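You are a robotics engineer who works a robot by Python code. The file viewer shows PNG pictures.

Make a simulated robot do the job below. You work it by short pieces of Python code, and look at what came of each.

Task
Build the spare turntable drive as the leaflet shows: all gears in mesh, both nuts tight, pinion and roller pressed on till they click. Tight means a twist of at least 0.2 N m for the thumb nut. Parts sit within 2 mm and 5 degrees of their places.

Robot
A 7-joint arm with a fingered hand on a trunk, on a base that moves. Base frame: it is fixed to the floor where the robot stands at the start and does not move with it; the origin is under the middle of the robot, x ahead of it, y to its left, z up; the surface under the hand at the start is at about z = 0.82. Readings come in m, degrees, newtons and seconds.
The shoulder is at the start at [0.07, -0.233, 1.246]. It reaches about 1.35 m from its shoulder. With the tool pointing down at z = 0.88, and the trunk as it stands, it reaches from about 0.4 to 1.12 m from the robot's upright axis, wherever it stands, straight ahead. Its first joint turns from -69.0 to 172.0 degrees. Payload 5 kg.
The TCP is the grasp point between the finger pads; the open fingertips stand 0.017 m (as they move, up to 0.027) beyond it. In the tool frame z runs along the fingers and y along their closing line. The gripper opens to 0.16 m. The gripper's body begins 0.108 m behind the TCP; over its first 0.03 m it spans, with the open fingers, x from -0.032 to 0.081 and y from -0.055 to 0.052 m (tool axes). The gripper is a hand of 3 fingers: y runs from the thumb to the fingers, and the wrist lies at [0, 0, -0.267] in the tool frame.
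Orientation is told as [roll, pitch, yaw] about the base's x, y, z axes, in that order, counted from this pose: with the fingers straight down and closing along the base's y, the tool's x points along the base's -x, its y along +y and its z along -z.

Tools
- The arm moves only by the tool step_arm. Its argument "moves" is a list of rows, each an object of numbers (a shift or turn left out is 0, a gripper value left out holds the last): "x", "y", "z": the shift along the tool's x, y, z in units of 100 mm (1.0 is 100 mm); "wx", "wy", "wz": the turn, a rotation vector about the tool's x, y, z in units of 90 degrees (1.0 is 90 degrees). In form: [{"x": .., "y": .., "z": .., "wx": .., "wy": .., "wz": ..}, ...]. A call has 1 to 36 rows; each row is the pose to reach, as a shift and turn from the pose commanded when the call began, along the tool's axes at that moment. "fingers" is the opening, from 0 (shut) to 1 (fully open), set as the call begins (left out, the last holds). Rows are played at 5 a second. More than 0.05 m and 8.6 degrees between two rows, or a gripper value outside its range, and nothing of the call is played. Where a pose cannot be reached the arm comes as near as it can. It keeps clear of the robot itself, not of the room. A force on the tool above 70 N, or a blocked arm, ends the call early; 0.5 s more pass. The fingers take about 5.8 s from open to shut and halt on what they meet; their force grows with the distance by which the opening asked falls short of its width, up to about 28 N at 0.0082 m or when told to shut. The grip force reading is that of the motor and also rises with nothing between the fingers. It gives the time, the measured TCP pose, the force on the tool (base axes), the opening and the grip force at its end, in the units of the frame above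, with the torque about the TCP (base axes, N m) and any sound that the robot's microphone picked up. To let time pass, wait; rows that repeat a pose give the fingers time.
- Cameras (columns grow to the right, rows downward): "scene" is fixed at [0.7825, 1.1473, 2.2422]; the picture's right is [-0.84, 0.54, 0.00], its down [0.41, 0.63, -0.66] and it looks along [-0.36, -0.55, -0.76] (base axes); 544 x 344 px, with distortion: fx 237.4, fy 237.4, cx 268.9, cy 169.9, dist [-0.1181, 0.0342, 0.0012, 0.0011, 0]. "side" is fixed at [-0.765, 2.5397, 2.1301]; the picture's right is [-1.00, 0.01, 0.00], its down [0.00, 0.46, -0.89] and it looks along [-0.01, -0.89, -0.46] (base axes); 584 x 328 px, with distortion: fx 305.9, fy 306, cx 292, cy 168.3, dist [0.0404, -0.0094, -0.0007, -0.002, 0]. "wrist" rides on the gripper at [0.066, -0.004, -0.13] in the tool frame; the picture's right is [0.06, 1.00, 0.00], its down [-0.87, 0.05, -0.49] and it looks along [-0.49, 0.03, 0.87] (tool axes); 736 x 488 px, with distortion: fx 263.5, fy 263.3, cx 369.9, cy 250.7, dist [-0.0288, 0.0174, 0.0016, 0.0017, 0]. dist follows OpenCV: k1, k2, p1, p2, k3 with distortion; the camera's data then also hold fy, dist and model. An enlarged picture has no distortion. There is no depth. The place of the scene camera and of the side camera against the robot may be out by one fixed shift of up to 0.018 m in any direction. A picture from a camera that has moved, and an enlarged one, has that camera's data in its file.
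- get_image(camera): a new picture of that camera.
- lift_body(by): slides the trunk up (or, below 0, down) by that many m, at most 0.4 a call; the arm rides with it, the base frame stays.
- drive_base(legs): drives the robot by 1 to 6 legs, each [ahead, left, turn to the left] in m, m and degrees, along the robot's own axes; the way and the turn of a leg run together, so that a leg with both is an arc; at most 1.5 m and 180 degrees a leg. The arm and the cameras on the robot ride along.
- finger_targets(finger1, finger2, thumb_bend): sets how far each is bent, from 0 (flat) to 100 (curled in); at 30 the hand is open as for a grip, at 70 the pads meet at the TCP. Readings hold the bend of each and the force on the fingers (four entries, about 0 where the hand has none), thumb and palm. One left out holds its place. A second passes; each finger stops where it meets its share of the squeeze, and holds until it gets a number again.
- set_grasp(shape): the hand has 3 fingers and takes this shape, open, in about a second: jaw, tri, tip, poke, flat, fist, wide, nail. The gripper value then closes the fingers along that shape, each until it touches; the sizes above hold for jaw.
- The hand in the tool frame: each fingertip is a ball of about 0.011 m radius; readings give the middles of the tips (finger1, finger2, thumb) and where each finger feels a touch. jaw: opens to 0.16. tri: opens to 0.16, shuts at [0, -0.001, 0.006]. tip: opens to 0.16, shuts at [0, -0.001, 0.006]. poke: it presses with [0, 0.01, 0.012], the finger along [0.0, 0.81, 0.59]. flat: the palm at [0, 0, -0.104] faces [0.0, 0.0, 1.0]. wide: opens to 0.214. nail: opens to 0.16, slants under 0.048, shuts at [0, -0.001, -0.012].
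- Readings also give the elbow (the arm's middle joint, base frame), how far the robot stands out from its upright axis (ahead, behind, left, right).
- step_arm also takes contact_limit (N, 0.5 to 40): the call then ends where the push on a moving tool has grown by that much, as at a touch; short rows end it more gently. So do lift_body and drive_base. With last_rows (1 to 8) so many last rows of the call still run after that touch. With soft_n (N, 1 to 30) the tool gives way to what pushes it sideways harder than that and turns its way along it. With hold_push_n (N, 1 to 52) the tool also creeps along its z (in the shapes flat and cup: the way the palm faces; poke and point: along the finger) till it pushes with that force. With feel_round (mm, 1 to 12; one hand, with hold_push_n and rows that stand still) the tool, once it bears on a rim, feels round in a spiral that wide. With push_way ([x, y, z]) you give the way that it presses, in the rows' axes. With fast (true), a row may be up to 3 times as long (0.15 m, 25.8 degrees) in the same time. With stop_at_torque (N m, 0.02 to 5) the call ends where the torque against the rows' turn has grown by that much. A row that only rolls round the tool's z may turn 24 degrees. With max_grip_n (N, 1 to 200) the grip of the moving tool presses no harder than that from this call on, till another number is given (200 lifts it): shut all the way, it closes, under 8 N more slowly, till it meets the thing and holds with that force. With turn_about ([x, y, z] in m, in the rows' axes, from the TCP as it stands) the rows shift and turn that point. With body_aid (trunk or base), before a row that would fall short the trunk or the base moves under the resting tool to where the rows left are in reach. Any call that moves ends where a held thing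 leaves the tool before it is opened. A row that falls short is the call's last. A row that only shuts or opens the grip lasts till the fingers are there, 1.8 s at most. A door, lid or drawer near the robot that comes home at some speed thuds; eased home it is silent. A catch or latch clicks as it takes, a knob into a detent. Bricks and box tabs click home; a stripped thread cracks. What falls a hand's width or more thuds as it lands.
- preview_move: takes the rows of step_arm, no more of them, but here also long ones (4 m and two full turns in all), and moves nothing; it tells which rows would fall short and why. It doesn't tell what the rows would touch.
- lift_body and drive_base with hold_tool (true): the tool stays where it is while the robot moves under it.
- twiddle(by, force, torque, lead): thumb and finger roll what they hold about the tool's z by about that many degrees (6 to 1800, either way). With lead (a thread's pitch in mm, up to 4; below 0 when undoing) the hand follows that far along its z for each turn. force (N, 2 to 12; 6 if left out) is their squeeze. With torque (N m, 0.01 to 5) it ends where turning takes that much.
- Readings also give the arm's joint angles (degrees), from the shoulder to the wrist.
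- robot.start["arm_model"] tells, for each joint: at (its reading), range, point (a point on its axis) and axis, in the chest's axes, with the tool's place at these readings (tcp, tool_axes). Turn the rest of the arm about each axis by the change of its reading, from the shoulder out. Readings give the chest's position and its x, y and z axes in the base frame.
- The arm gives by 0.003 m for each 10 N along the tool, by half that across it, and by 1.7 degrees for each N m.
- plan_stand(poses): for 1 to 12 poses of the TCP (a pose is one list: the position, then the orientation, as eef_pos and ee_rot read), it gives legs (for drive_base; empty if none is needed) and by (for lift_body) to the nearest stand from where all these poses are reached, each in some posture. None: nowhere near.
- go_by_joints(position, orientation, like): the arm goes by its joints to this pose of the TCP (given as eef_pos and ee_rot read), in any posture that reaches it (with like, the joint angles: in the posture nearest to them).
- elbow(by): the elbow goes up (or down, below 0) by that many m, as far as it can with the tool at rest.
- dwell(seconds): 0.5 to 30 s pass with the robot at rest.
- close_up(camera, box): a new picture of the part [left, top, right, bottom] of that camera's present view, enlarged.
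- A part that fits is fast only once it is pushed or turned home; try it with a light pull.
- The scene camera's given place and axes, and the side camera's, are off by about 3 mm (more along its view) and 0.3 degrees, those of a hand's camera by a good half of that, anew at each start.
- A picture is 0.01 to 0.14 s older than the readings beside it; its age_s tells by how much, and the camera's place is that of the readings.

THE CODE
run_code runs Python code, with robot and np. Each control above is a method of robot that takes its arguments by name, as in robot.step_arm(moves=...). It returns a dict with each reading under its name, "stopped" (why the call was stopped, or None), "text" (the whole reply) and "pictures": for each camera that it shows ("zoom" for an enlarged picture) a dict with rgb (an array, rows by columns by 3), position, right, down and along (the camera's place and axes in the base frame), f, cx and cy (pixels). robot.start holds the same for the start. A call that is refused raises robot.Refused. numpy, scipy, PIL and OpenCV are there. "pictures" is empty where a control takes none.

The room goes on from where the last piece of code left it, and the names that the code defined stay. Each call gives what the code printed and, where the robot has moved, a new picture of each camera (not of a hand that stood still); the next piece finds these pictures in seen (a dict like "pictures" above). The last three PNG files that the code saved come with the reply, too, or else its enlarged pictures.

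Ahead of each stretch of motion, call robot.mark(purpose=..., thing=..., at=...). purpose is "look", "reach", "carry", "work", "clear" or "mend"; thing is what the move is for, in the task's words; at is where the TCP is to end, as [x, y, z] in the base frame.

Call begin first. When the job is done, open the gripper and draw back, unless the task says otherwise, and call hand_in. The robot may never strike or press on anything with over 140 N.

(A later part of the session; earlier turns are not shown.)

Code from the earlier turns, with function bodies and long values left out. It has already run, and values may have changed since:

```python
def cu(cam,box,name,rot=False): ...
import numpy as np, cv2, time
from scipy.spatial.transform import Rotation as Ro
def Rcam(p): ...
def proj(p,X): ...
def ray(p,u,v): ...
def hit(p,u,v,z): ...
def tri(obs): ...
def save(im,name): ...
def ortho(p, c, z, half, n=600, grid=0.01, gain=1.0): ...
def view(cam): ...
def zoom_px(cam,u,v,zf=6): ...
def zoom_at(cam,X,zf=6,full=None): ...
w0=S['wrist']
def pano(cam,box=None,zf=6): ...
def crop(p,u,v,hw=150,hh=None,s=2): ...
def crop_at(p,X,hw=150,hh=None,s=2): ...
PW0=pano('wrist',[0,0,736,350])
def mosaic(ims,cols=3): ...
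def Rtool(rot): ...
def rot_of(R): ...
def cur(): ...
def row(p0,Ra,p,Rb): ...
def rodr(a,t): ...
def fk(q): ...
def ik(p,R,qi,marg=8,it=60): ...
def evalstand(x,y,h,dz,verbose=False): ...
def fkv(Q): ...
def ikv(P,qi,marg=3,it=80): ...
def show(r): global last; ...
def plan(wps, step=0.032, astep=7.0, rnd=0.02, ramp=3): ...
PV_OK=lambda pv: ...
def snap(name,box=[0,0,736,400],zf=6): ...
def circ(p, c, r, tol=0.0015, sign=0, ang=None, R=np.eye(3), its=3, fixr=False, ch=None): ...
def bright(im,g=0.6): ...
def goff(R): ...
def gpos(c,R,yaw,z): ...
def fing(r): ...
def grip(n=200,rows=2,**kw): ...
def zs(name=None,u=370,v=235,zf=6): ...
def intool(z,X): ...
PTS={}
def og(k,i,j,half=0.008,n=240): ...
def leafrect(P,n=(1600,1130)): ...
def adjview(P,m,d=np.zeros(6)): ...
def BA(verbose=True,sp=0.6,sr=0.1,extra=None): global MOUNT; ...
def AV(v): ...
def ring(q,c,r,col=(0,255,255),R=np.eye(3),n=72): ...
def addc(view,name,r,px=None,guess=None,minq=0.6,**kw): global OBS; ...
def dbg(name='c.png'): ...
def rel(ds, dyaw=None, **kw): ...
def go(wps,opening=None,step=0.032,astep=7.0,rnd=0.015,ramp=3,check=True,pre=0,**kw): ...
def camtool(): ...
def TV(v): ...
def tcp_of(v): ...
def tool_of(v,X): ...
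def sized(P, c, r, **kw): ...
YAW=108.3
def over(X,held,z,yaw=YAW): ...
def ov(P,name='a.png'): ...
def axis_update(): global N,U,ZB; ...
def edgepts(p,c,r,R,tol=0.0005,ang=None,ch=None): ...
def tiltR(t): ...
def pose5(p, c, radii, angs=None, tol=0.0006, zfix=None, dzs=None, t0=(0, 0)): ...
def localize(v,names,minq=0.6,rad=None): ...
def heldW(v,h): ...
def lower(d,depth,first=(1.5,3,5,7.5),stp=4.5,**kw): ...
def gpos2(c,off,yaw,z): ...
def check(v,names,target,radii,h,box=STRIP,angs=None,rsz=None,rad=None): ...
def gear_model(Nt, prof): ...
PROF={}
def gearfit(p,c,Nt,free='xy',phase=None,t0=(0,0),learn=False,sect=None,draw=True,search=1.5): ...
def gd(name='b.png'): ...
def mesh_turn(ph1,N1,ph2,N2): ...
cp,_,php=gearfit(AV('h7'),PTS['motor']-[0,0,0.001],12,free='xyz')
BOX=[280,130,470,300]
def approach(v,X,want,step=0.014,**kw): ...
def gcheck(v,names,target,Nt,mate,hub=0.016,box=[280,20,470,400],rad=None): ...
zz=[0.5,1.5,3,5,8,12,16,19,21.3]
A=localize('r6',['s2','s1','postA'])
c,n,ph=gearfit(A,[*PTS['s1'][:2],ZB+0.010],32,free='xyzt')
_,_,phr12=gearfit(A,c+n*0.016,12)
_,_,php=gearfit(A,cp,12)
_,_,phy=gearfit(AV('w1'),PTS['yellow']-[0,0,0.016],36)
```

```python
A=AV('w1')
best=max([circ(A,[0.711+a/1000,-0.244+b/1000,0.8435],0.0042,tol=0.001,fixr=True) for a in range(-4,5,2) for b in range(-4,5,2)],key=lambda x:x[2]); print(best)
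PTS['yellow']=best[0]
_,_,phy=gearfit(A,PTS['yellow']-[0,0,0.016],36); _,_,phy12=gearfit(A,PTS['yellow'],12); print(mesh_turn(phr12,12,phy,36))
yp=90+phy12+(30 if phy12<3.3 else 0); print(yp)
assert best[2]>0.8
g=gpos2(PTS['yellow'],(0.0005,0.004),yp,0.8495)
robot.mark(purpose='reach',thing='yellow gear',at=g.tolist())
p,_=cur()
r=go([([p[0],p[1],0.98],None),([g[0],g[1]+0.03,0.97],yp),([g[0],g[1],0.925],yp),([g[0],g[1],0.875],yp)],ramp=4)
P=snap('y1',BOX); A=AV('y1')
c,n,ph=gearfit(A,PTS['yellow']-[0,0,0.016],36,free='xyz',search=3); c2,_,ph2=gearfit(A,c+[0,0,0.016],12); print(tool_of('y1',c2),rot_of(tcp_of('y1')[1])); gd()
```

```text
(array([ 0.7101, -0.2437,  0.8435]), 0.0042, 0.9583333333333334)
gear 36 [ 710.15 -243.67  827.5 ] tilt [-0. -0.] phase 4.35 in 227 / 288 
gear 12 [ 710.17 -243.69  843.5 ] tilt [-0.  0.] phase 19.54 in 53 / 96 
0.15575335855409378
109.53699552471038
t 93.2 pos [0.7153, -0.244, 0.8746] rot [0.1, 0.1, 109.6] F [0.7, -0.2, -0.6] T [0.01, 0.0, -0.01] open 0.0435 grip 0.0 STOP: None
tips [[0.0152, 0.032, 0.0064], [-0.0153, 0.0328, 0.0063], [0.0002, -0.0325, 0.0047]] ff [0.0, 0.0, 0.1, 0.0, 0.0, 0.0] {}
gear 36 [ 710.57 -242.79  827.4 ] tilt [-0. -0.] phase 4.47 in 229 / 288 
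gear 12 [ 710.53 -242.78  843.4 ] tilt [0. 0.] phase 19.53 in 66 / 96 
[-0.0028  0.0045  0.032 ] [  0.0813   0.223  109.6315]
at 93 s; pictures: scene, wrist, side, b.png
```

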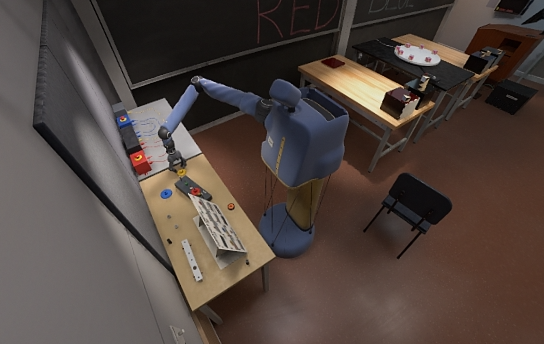

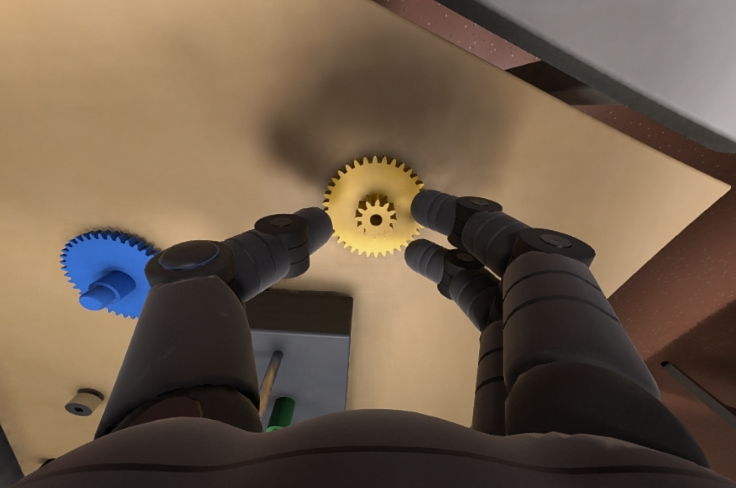

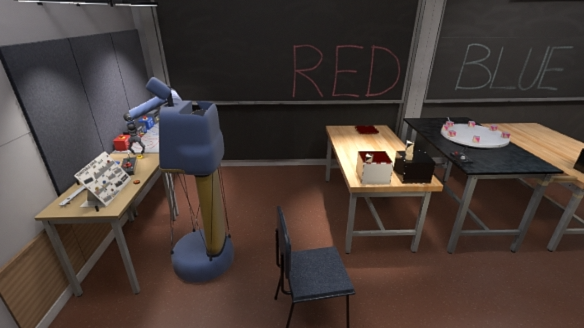

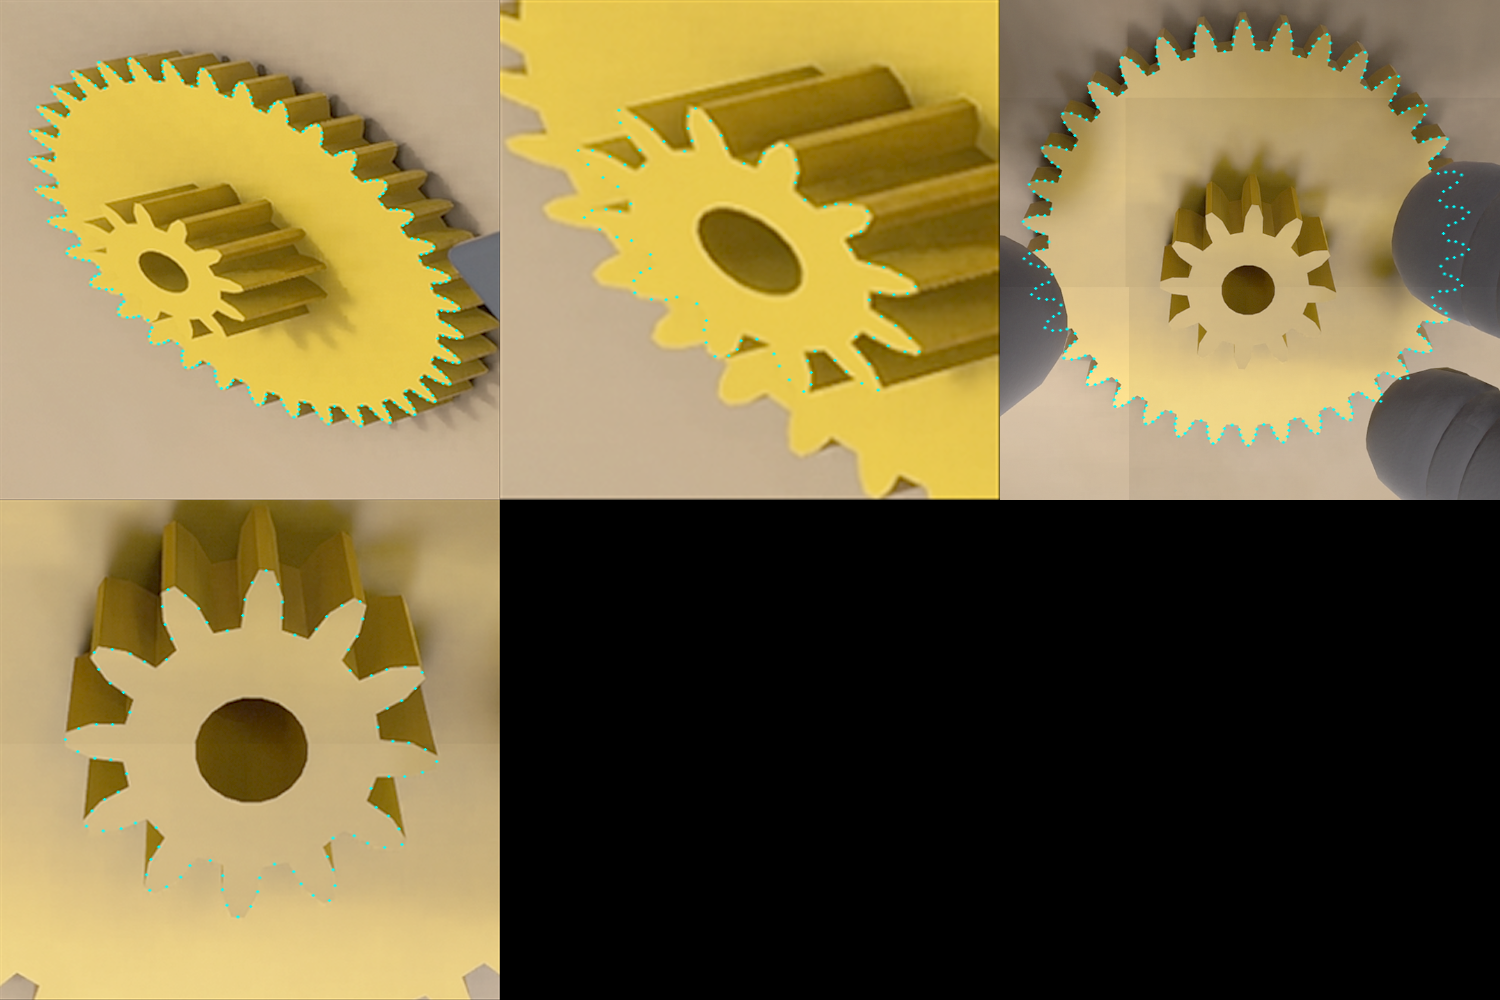

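```python
Pb=snap('y1b',[40,210,200,340])
r=approach('y1',c2,[0.3,4.3,6.0])
z=zs('y1c'); cc=circ(AV('y1c'),c2,0.0042,tol=0.003,its=5); tt=tool_of('y1c',cc[0]); print(tt,cc)
d=tcp_of('y1c')[1]@(tt-[0.0005,0.0045,0])*1000; d[2]=0; print(d)
if np.linalg.norm(d)<1.0: d*=0
r=rel([d*0.8]+[d*0.8]*6,opening=0.0,max_grip_n=12) if d.any() else grip(12,4)
P=snap('y2',BOX); A=AV('y2')
c,n,ph=gearfit(A,c,36,free='xyzt',search=3); c2=c+n*0.016; held=tool_of('y2',c2); print(held,rot_of(tcp_of('y2')[1]),mesh_turn(phr12,12,ph,36)); gd()
save(bright(cv2.resize(Pb['rgb'],None,fx=0.7,fy=0.7)),'a.png')
```

```text
shift [ -1.1922   2.7513 -26.0098]
t 94.4 pos [0.7136, -0.2408, 0.8497] rot [0.0, 0.1, 109.6] F [-0.2, 0.0, 0.0] T [0.02, 0.0, -0.02] open 0.0435 grip 0.0 STOP: None
tips [[0.0152, 0.032, 0.0064], [-0.0153, 0.0328, 0.0063], [0.0002, -0.0325, 0.0047]] ff [0.1, 0.0, 0.0, 0.0, 0.0, 0.1] {}
[0.0016 0.0045 0.0053] (array([ 0.7099, -0.2422,  0.8434]), np.float64(0.0042062485904139375), 1.0)
[ 0.3932 -1.04    0.    ]
t 97.1 pos [0.7145, -0.2397, 0.8479] rot [0.0, 0.1, 109.6] F [0.1, 0.2, 0.2] T [0.02, -0.02, -0.01] open 0.0192 grip 12.1 STOP: None
tips [[0.0153, 0.021, 0.0057], [-0.0147, 0.0209, 0.0056], [-0.0001, -0.0182, 0.0041]] ff [5.3, 4.7, 0.1, 0.0, 9.9, 0.0] {'mean force': [-0.04, 0.01, 0.04], 'touch': [[0.0096, 0.0151, 0.0057], [-0.0086, 0.0157, 0.0055], [0.0002, -0.0092, 0.005]]}
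gear 36 [ 709.66 -242.63  828.38] tilt [ 0.16 -1.19] phase 4.96 in 162 / 288 
[0.0005 0.006  0.005 ] [  0.0634   0.1785 109.5852] -0.4559332621568757
at 97 s; pictures: scene, wrist, side, b.png, a.png
```

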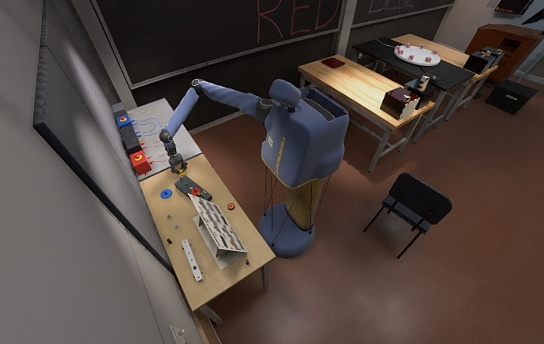

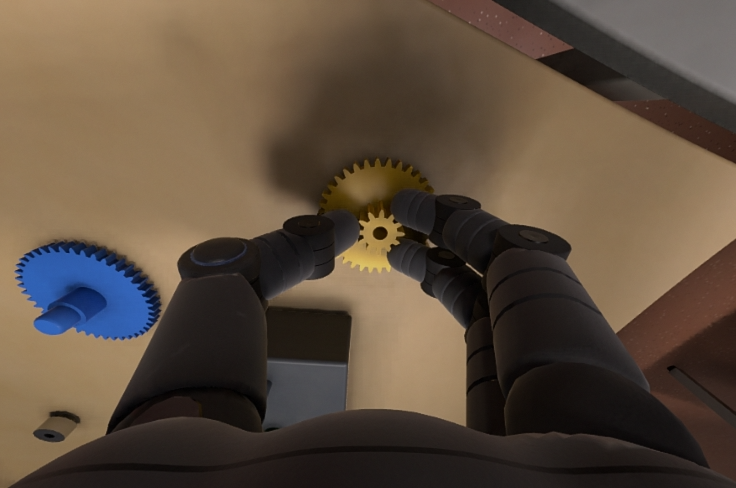

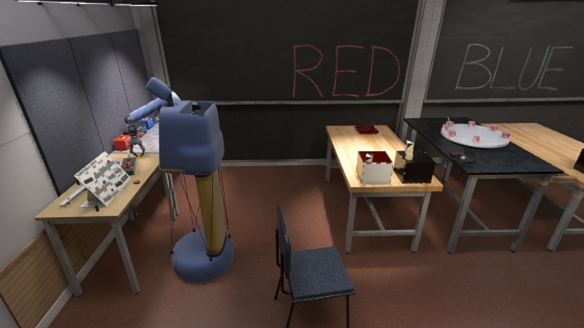

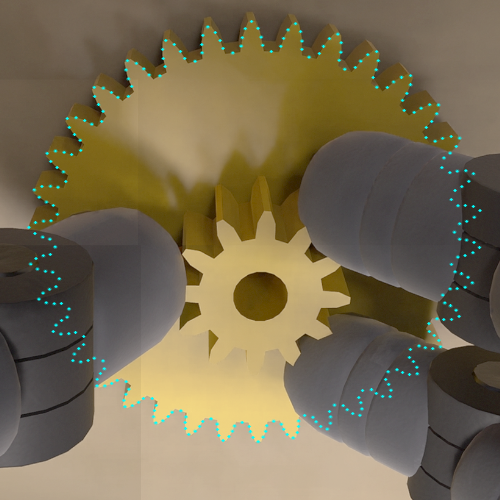

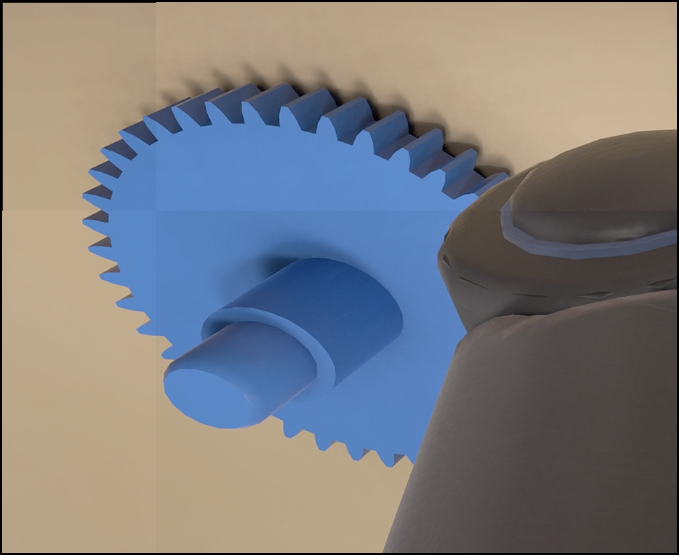

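```python
Pb=snap('y2b',[5,225,175,350])
yw=109.1; t=over(PTS['s2'],held,0.958,yw)
robot.mark(purpose='carry',thing='yellow gear',at=[t[0],t[1],0.911])
p,_=cur()
r=go([(p+[0,0,0.10],None),([0.712,-0.18,0.985],None),([t[0],t[1]-0.004,0.99],yw),(t,yw)],ramp=4,rnd=0.012)
c,n,ph=gcheck('y3',['s3','s1','motor','postA'],'s2',36,phr12); gd()
```

```text
t 100.6 pos [0.7066, -0.0061, 0.9605] rot [0.2, 0.1, 109.5] F [0.5, 0.4, -0.8] T [0.0, 0.03, -0.02] open 0.0191 grip 12.0 STOP: None
tips [[0.0157, 0.0207, 0.0062], [-0.0147, 0.0209, 0.0056], [-0.0001, -0.0182, 0.0041]] ff [5.4, 4.8, 0.0, 0.0, 9.9, 0.0] {'touch': [[0.0097, 0.0144, 0.0067], [-0.0095, 0.0143, 0.0061], [0.0004, -0.0091, 0.0044]]}
   s3 [0.   0.01] 1.0   s1 [ 0.02 -0.02] 0.83   motor [-0.01 -0.03] 1.0   postA [ 0.01 -0.1 ] 0.97
 adj [-1.1   0.32  0.71  0.02  0.02  0.  ] tcp [ 0.7058 -0.0066  0.9601] [  0.23  -0.02 109.57]
gear 36 [700.91  -8.83 939.08] tilt [ 0.2  -0.22] phase 4.97 in 152 / 288 
in tool [0.0005 0.0054 0.005 ] top off [  0.96   1.02 -35.33] bottom off [ 0.86  0.93 -9.33] turn -0.46
at 101 s; pictures: scene, wrist, side, b.png
```

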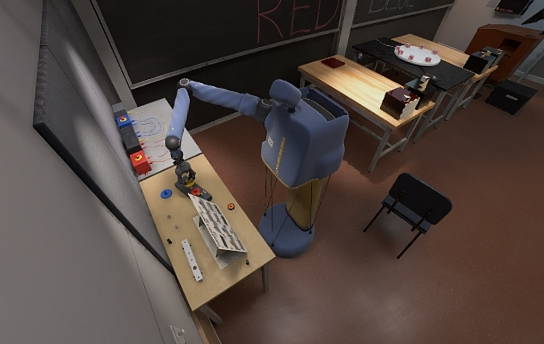

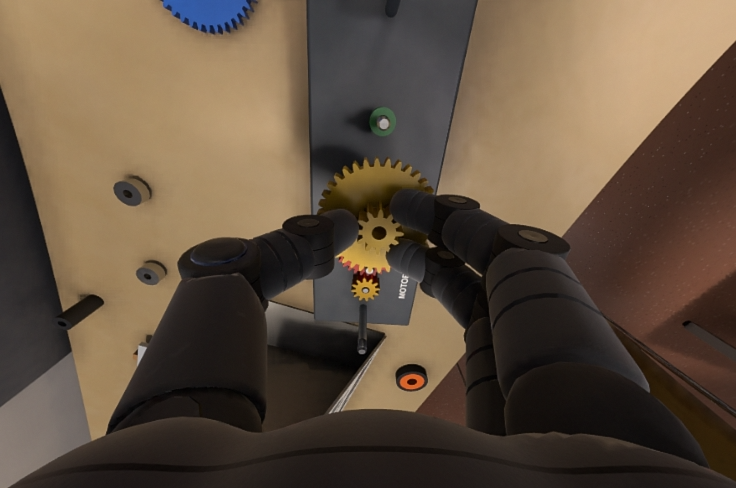

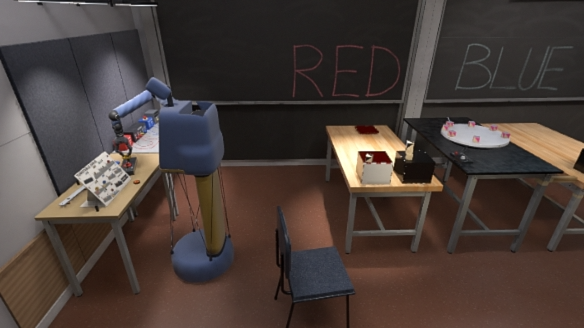

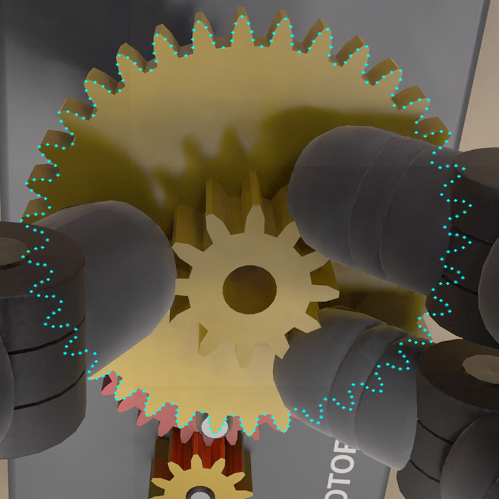

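```python
zz=[2,5,7.5,9.5,11.5,14,18,23,28,32.7]
r=rel([[0.8,0.6,-z] for z in zz],dyaw=[-0.45]*len(zz),contact_limit=5)
c,n,ph=gcheck('y4',['s3','s1','motor','postA'],'s2',36,phr12); gd()
```

```text
t 103.1 pos [0.7079, -0.0045, 0.9257] rot [0.3, -0.2, 109.0] F [-1.3, 1.4, 0.0] T [0.0, -0.01, 0.0] open 0.0191 grip 11.9 STOP: None
tips [[0.0157, 0.0207, 0.0062], [-0.0147, 0.0201, 0.0061], [-0.0001, -0.0182, 0.0041]] ff [5.5, 5.7, 0.0, 0.0, 9.9, 0.1] {'touch': [[0.0092, 0.0147, 0.0057], [-0.0093, 0.0143, 0.0063], [-0.0002, -0.0096, 0.0054]]}
   s3 [-0.01 -0.  ] 1.0   s1 [0.03 0.01] 1.0   motor [0.01 0.01] 1.0   postA [ 0.01 -0.03] 0.99
 adj [-0.43 -0.31  0.29  0.    0.01  0.03] tcp [ 0.7072 -0.0061  0.9262] [  0.24  -0.15 109.08]
gear 36 [702.14  -8.19 905.33] tilt [0.42 0.25] phase 4.56 in 151 / 288 
in tool [0.0005 0.0054 0.0049] top off [-0.39  0.44 -1.58] bottom off [-0.28  0.25 24.42] turn -0.05
at 103 s; pictures: scene, wrist, side, b.png
```

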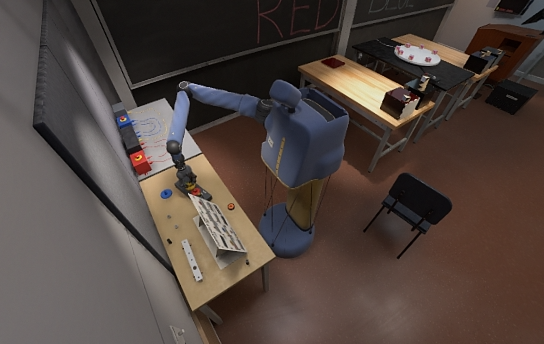

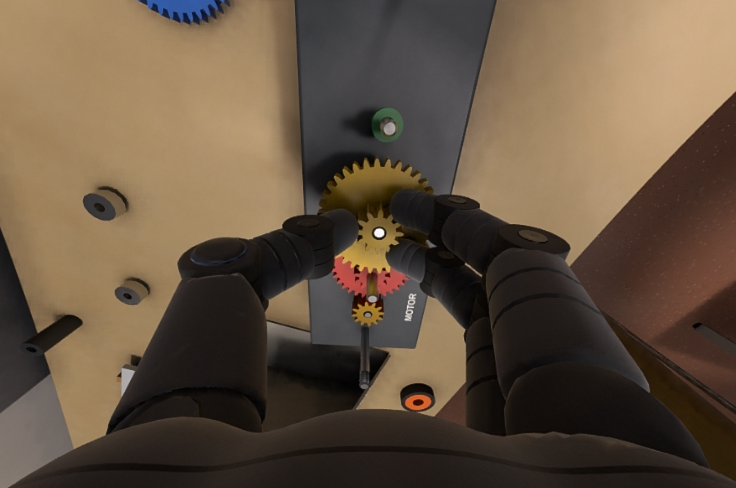

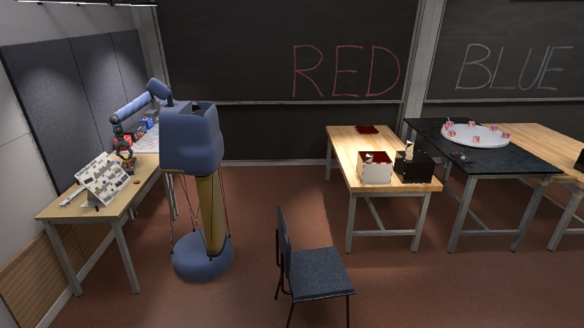

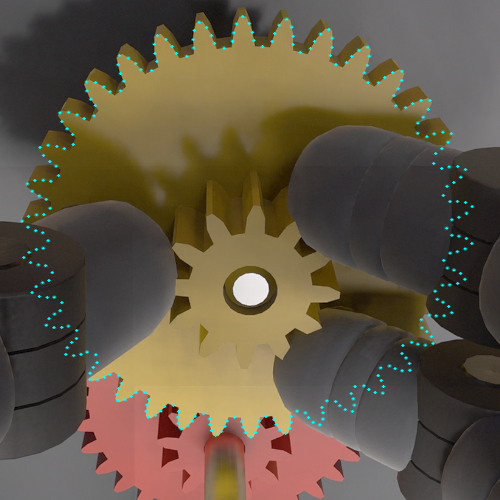

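```python
zz=[1,2.5,4.5,8,11.5,14,15.5]
r=rel([[-0.3,0.2,-z] for z in zz],contact_limit=6)
c,n,ph=gcheck('y5',['s3','s2','s1','motor'],'s2',36,phr12)
# blue gear on the table
A=AV('g2'); g0=hit(A,404/.3,93/.3,0.8275)
cb,_,phb=gearfit(A,g0,42,search=4); gearfit(AV('g4'),cb,42,free='xyz'); cb2,_,_=gearfit(AV('y2b'),cb,42,search=3); gd()
A=AV('y2b'); q=crop_at(A,cb2+[0,0,0.015],350,250,1.6); q['rgb']=bright(q['rgb'])
for h,rr in ((0,0.011),(0.018,0.011),(0.018,0.008),(0.032,0.0068)): ring(q,cb2+[0,0,h],rr,(255,255,0),n=36)
save(q['rgb'],'a.png')
```

```text
t 104.8 pos [0.7075, -0.0061, 0.9105] rot [0.3, -0.2, 109.0] F [-0.3, 0.2, -0.1] T [-0.01, -0.03, -0.03] open 0.0191 grip 11.6 STOP: None
tips [[0.0157, 0.0207, 0.0062], [-0.0147, 0.0201, 0.0061], [-0.0001, -0.0182, 0.0041]] ff [6.1, 5.4, 0.1, 0.0, 9.7, 0.0] {'touch': [[0.0104, 0.0142, 0.0056], [-0.0097, 0.0149, 0.0062], [0.0005, -0.0087, 0.0044]]}
   s3 [-0.04  0.  ] 1.0   s2 [ 0.05 -0.03] 1.0   s1 [0.02 0.  ] 0.97   motor [-0.02  0.05] 1.0
 adj [ 0.02 -0.55  0.38 -0.03 -0.01  0.06] tcp [ 0.7071 -0.0055  0.9109] [  0.27  -0.1  109.04]
gear 36 [702.15  -7.71 890.03] tilt [0.31 0.22] phase 4.7 in 153 / 288 
in tool [0.0005 0.0054 0.0049] top off [-0.4  -0.07 13.73] bottom off [-0.3  -0.21 39.73] turn -0.19
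gear 42 [ 881.3  -104.12  827.5 ] tilt [ 0. -0.] phase 5.98 in 277 / 336 
gear 42 [ 881.1  -104.15  827.92] tilt [-0. -0.] phase 6.01 in 196 / 336 
gear 42 [ 882.23 -102.08  827.5 ] tilt [ 0. -0.] phase 6.0 in 249 / 336
at 105 s; pictures: scene, wrist, side, b.png, a.png
```

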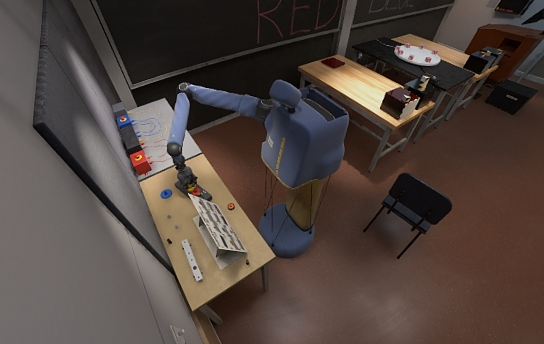

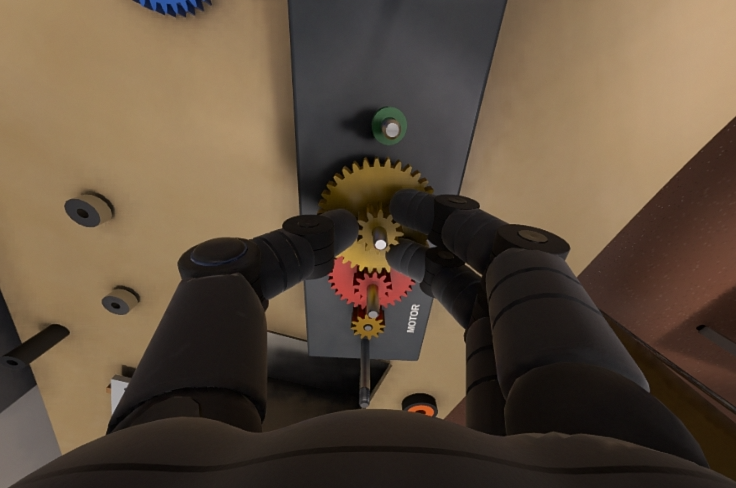

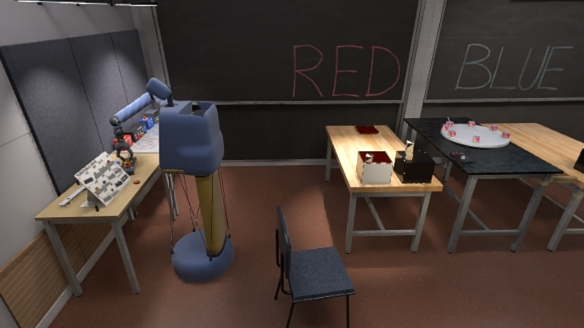

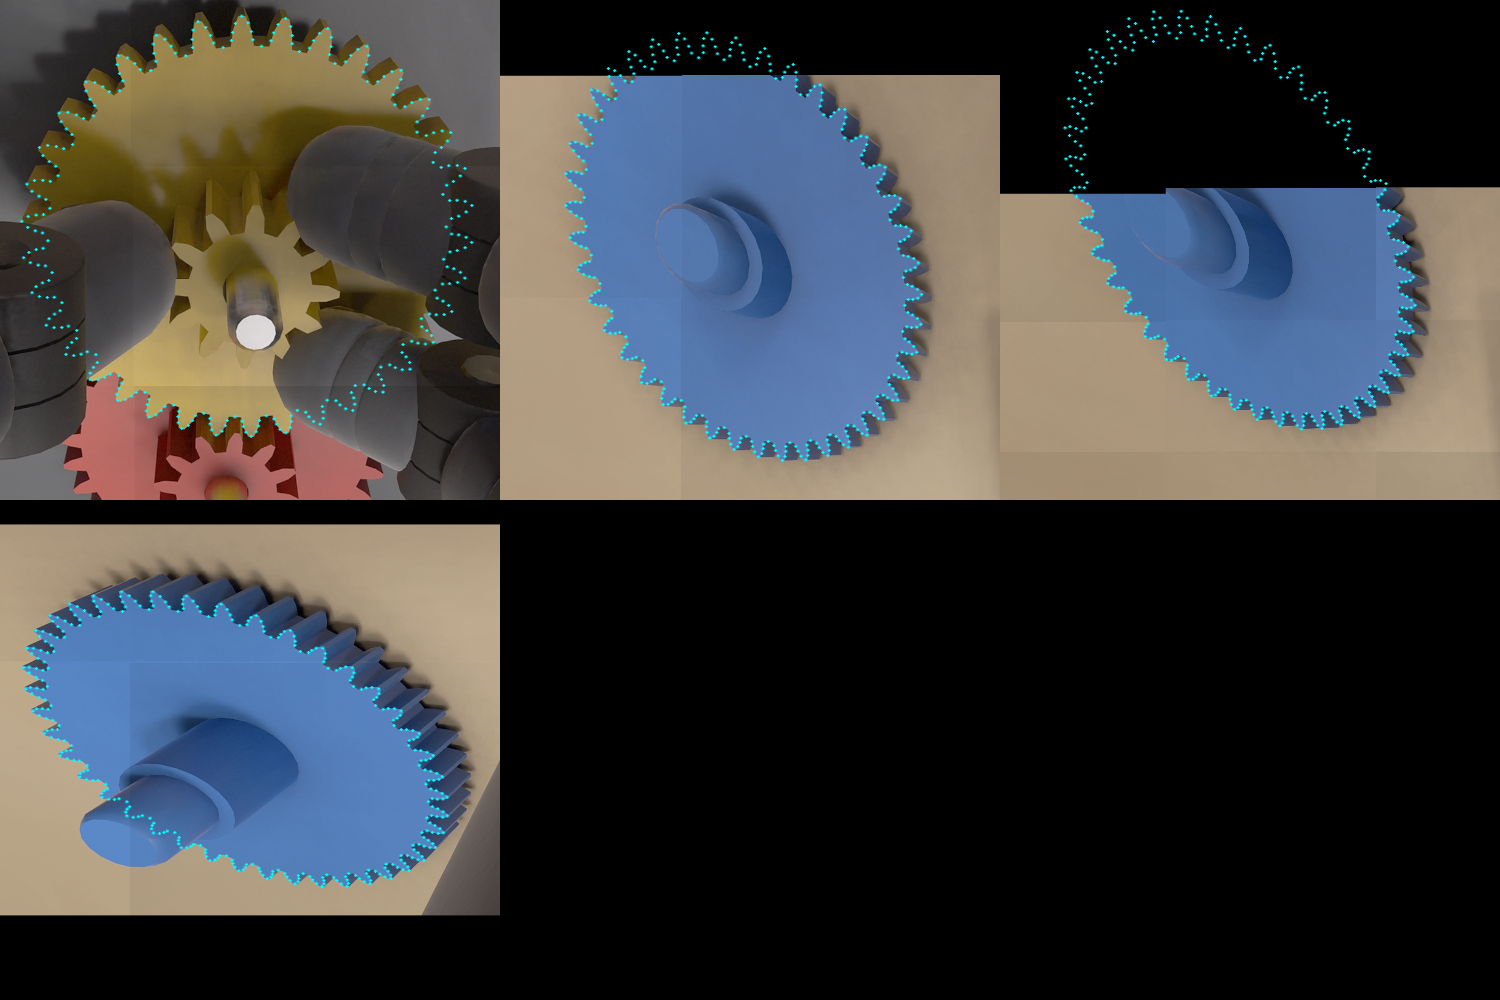

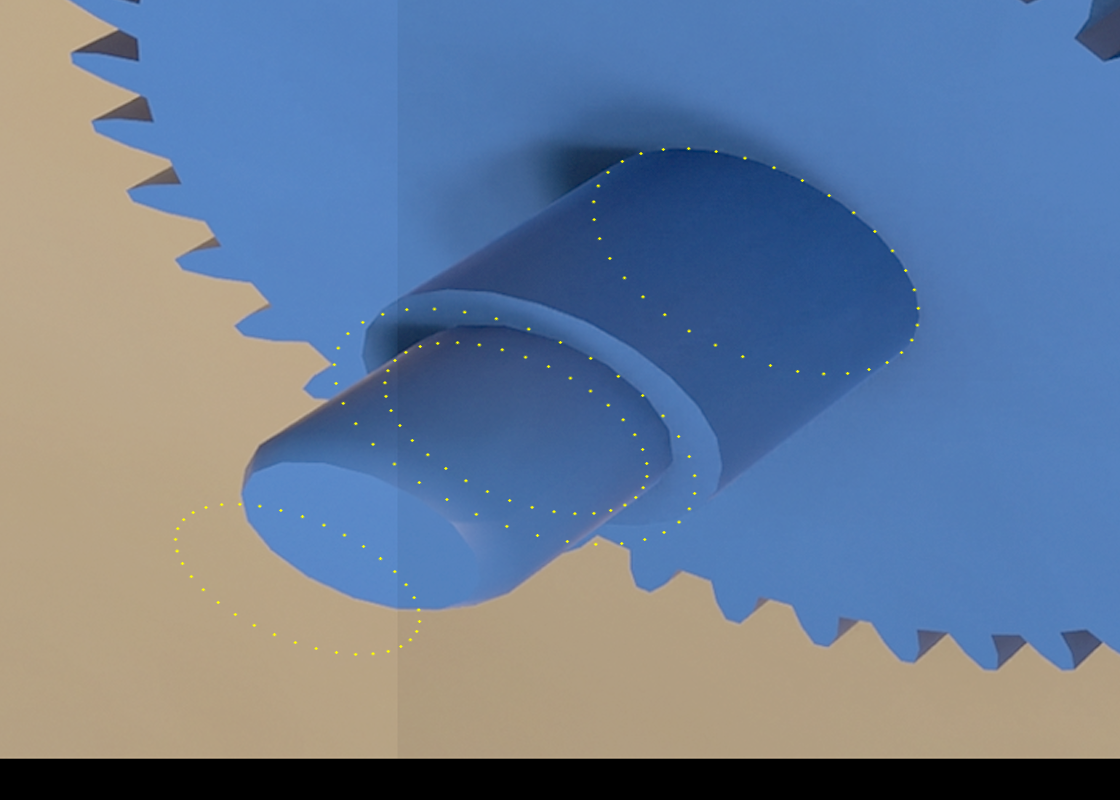

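```python
robot.mark(purpose='clear',thing='yellow gear',at=[0.707,-0.006,0.97])
r=rel([[0,0,0]],opening=0.038)
P=snap('y6',[280,20,470,400]); A=localize('y6',['s3','s2','s1','motor'])
c,n,ph=gearfit(A,[*PTS['s2'][:2],ZB+0.022],36,free='xyzt'); _,_,phy12=gearfit(A,c+n*0.016,12)
tb=mesh_turn(phy12,12,phb,42); print(tb)
yp=YAW-tb; PTS['blue']=cb+[0.0003,0.0008,0.016]
g=gpos2(PTS['blue'],(0.0005,0.0045),yp,0.849)
robot.mark(purpose='reach',thing='blue gear',at=g.tolist())
p,_=cur()
r=go([([p[0],p[1],0.975],None),([g[0]-0.02,g[1]+0.01,0.965],yp),([g[0],g[1],0.925],yp),([g[0],g[1],0.88],yp)],ramp=4)
P=snap('b1',[0,0,500,400]); A=AV('b1')
c,n,ph=gearfit(A,PTS['blue']-[0,0,0.016],42,free='xyz',search=3); c2=c+[0,0,0.016]; print(tool_of('b1',c2),rot_of(tcp_of('b1')[1])); gd()
```

```text
t 106.1 pos [0.7075, -0.0065, 0.9102] rot [0.2, -0.2, 109.0] F [0.6, -0.1, 0.7] T [0.01, -0.04, 0.02] open 0.0402 grip 0.2 STOP: None
tips [[0.0153, 0.0291, 0.0062], [-0.0151, 0.03, 0.0064], [0.001, -0.0317, 0.0047]] ff [0.1, 0.0, 0.0, 0.1, 0.0, 0.1] {'mean force': [-0.39, -0.18, 0.07]}
   s3 [-0.04  0.  ] 1.0   s2 [ 0.05 -0.03] 1.0   s1 [0.02 0.  ] 0.97   motor [-0.02  0.05] 0.99
 adj [ 0.11 -0.54  0.24 -0.03 -0.01  0.06] tcp [ 0.7073 -0.0059  0.9105] [  0.25  -0.12 109.06]
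gear 36 [702.13  -7.74 889.82] tilt [ 0.   -0.05] phase 4.33 in 179 / 288 
gear 12 [702.12  -7.75 905.82] tilt [-0. -0.] phase 19.32 in 79 / 96 
3.501489603138574
t 109.5 pos [0.8856, -0.1029, 0.8802] rot [0.2, 0.0, 104.6] F [0.3, -0.2, 0.4] T [-0.01, -0.03, -0.01] open 0.0399 grip 0.0 STOP: None
tips [[0.0153, 0.0291, 0.0062], [-0.0151, 0.03, 0.0064], [-0.0003, -0.0319, 0.0049]] ff [0.0, 0.1, 0.0, 0.0, 0.0, 0.1] {}
gear 42 [ 882.2  -102.42  827.21] tilt [-0. -0.] phase 5.92 in 241 / 336 
[-0.0004  0.0041  0.0373] [  0.0819   0.019  104.5225]
at 109 s; pictures: scene, wrist, side, b.png
```

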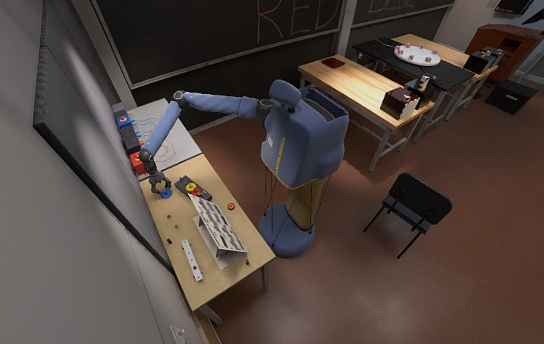

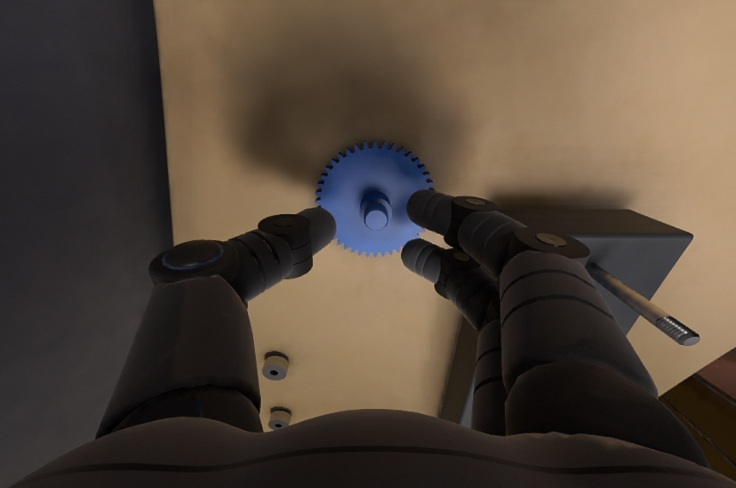

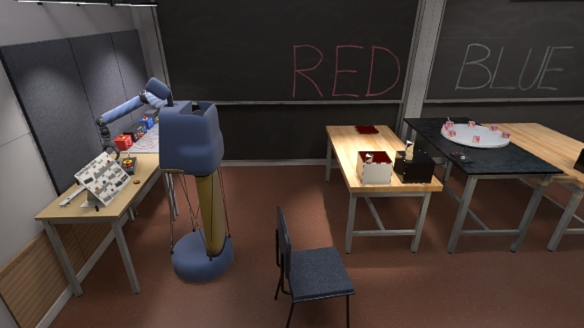

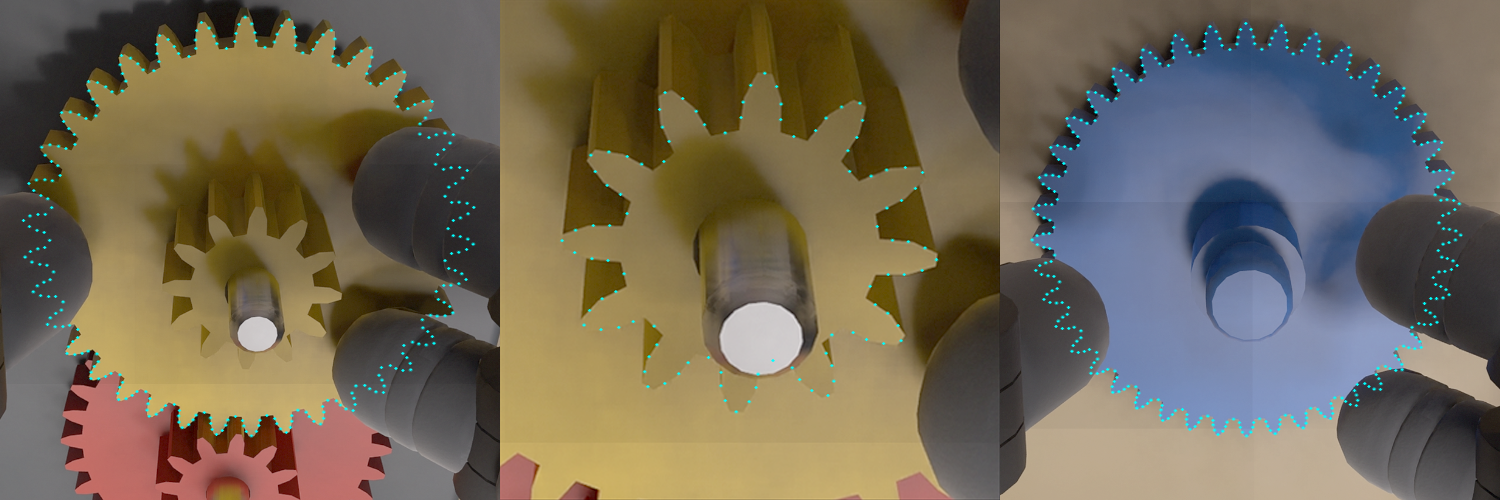

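```python
r=approach('b1',c2,[0.4,4.5,5.8])
P=snap('b1c',BOX); c,n,ph=gearfit(AV('b1c'),c,42,free='xyz',search=3,draw=False); tt=tool_of('b1c',c+[0,0,0.016]); print(tt)
d=tcp_of('b1c')[1]@(tt-[0.0004,0.0045,0.0055])*1000; print(d)
r=rel([d*0.8]*8,opening=0.0,max_grip_n=12) if np.linalg.norm(d)>1.3 else grip(12,4)
P=snap('b2',BOX); A=AV('b2')
c,n,ph=gearfit(A,c,42,free='xyzt',search=3); c2=c+n*0.016; held=tool_of('b2',c2); print(held,rot_of(tcp_of('b2')[1]),mesh_turn(phy12,12,ph,42)); gd()
```

```text
shift [  0.1907   0.8359 -31.482 ]
t 110.9 pos [0.8858, -0.1024, 0.8491] rot [0.2, 0.0, 104.6] F [-0.3, 0.8, 0.1] T [0.0, 0.01, -0.01] open 0.0399 grip 0.0 STOP: None
tips [[0.0153, 0.0291, 0.0062], [-0.0151, 0.03, 0.0064], [-0.0003, -0.0319, 0.0049]] ff [0.0, 0.0, 0.0, 0.0, 0.1, 0.0] {}
gear 42 [ 880.05 -104.57  827.02] tilt [-0. -0.] phase 6.01 in 224 / 336 
[0.0008 0.0054 0.0062]
[-0.7805 -0.5859 -0.7467]
t 113.2 pos [0.8859, -0.1024, 0.8489] rot [0.2, 0.0, 104.6] F [-0.6, -0.4, 0.7] T [0.0, 0.02, 0.0] open 0.0129 grip 8.0 STOP: None
tips [[0.015, 0.0166, 0.0056], [-0.0152, 0.0175, 0.006], [-0.0001, -0.0163, 0.0039]] ff [2.7, 4.6, 0.1, 0.0, 5.8, 0.0] {'mean force': [0.06, 0.0, 0.14], 'touch': [[0.0079, 0.0113, 0.0061], [-0.0094, 0.0114, 0.0057], [0.0015, -0.0064, 0.0036]]}
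gear 42 [ 881.1  -103.95  827.46] tilt [ 0.34 -1.79] phase 1.97 in 194 / 336 
[0.0004 0.005  0.0057] [  0.1355   0.057  104.6068] -1.0545243541547324
at 113 s; pictures: scene, wrist, side, b.png
```

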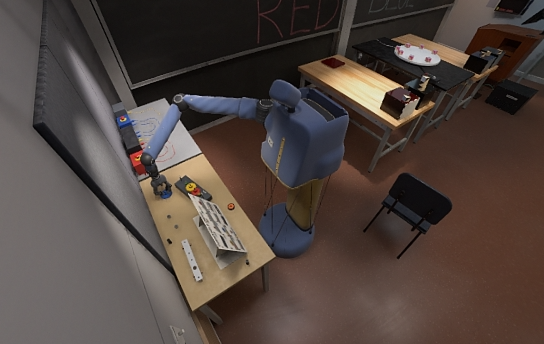

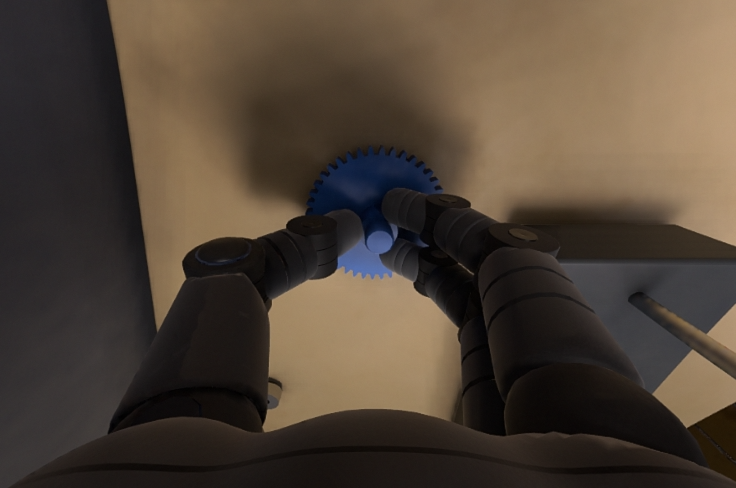

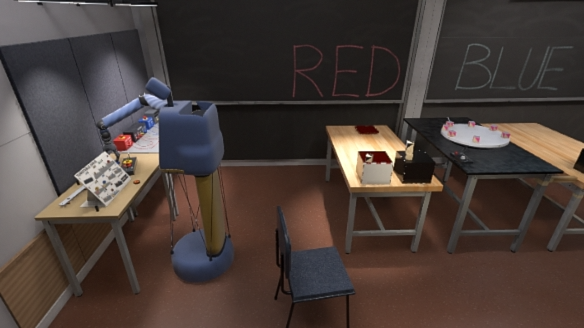

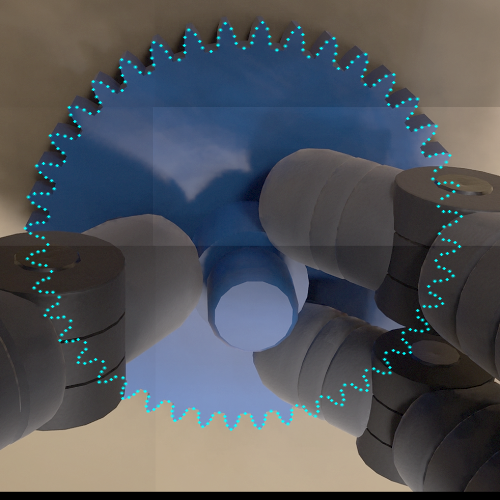

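```python
P=snap('b2',BOX); A=AV('b2')
c,n,ph=gearfit(A,c,42,free='xyzt',search=2,draw=False); c2=c+n*0.016; held=tool_of('b2',c2); mt=mesh_turn(phy12,12,ph,42); print(held,mt)
yw=104.6+mt; yw+=round((YAW-yw)/(360/42))*360/42; print(yw)
t=over(PTS['s3'],tool_of('b2',c-n*0.01),0.957,yw)
robot.mark(purpose='carry',thing='blue gear',at=[t[0],t[1],0.923])
p,_=cur()
r=go([(p+[0,0,0.10],None),([0.82,-0.085,0.985],None),([t[0]+0.004,t[1],0.99],yw),(t,yw)],ramp=4,rnd=0.012)
c,n,ph=gcheck('b3',['postB','s2','s1','motor'],'s3',42,phy12); gd()
```

```text
gear 42 [ 881.1  -103.95  827.47] tilt [ 0.33 -1.8 ] phase 1.97 in 194 / 336 
[0.0004 0.005  0.0057] -1.057372254908857
112.11405631651971
t 116.3 pos [0.7204, -0.0565, 0.9569] rot [-0.3, -0.1, 112.0] F [-0.1, -0.1, -1.1] T [0.02, 0.01, -0.02] open 0.0129 grip 12.2 STOP: None
tips [[0.0148, 0.0149, 0.0054], [-0.0154, 0.0165, 0.006], [-0.0001, -0.0163, 0.0039]] ff [4.1, 6.0, 0.0, 0.0, 9.0, 0.0] {'touch': [[0.0082, 0.0114, 0.0053], [-0.0088, 0.011, 0.0055], [0.0009, -0.0062, 0.0034]]}
   postB [0.01 0.  ] 1.0   s2 [ 0.05 -0.1 ] 0.82   s1 [ 0.02 -0.04] 0.95   motor [ 0.05 -0.07] 0.99
 adj [-1.8  -0.21  0.93  0.01  0.04  0.01] tcp [ 0.7202 -0.0571  0.9577] [ -0.26  -0.08 112.  ]
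gear 42 [716.52 -59.24 936.2 ] tilt [ 0.33 -2.72] phase 0.37 in 173 / 336 
in tool [0.0004 0.005  0.0055] top off [  3.27  -0.46 -36.43] bottom off [  2.03  -0.61 -10.46] turn 0.54
at 116 s; pictures: scene, wrist, side, b.png
```

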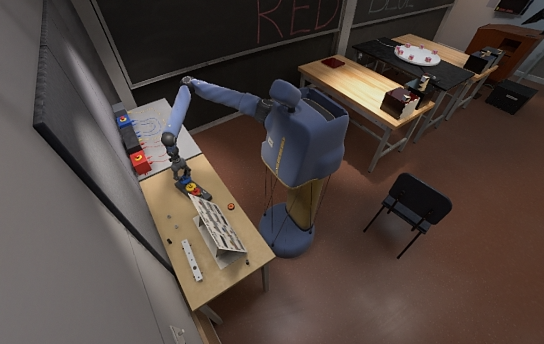

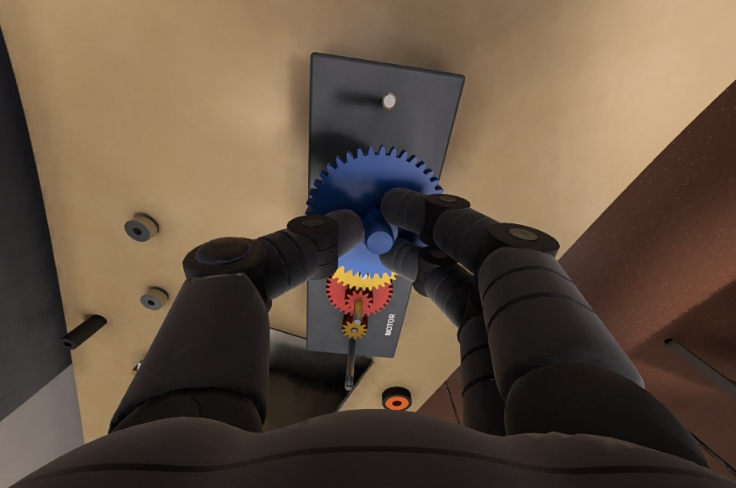

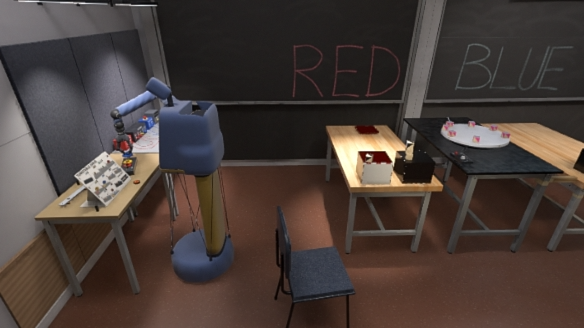

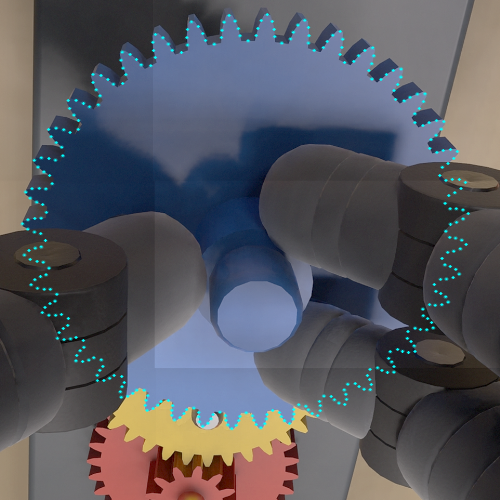

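```python
def servo(v,X,d,w,fr=(0.5,1.0),more=(),**kw):
    # shift point X of the held thing by d (mm) and turn by w (deg, base axes) about it; then more steps down (mm)
    p_,_=tcp_of(v); p,R=cur(); rows=[]
    for f,dz in [(f,0) for f in fr]+[(1.0,m) for m in more]:
        Q=Ro.from_rotvec(np.array(w,float)*f,degrees=True).as_matrix(); dp=np.array(d,float)*f/1000+(Q-np.eye(3))@(p_-X)-[0,0,dz/1000]
        rows.append(row(p,R,p+dp,Q@R))
    r=show(robot.step_arm(moves=rows,**kw)); fing(r); return r
r=servo('b3',c-n*0.01,[1.8,-0.6,-7.5],[-0.2,2.5,0.5],fr=(0.35,0.7,1))
c,n,ph=gcheck('b4',['postB','s2','s1','motor'],'s3',42,phy12); gd()
```

```text
t 117.2 pos [0.7247, -0.0565, 0.9497] rot [1.8, -0.5, 112.5] F [0.1, 0.5, 0.0] T [-0.03, 0.02, -0.03] open 0.0129 grip 11.4 STOP: None
tips [[0.0148, 0.0149, 0.0054], [-0.0154, 0.0165, 0.006], [-0.0001, -0.0163, 0.0039]] ff [4.1, 6.0, 0.0, 0.0, 9.0, 0.1] {'touch': [[0.0078, 0.0108, 0.0051], [-0.0084, 0.0112, 0.0066], [0.001, -0.0058, 0.0036]]}
   postB [-0.02 -0.  ] 1.0   s2 [ 0.03 -0.04] 1.0   s1 [0.01 0.03] 1.0   motor [0.05 0.03] 0.99
 adj [-1.21 -0.98  0.3  -0.02  0.03  0.1 ] tcp [ 0.7252 -0.0574  0.9494] [  1.73  -0.57 112.49]
gear 42 [720.88 -59.7  928.  ] tilt [ 0.08 -0.73] phase 0.86 in 172 / 336 
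in tool [0.0005 0.0049 0.0055] top off [ -1.65  -0.06 -28.25] bottom off [-1.98 -0.1  -2.25] turn 0.06
at 117 s; pictures: scene, wrist, side, b.png
```

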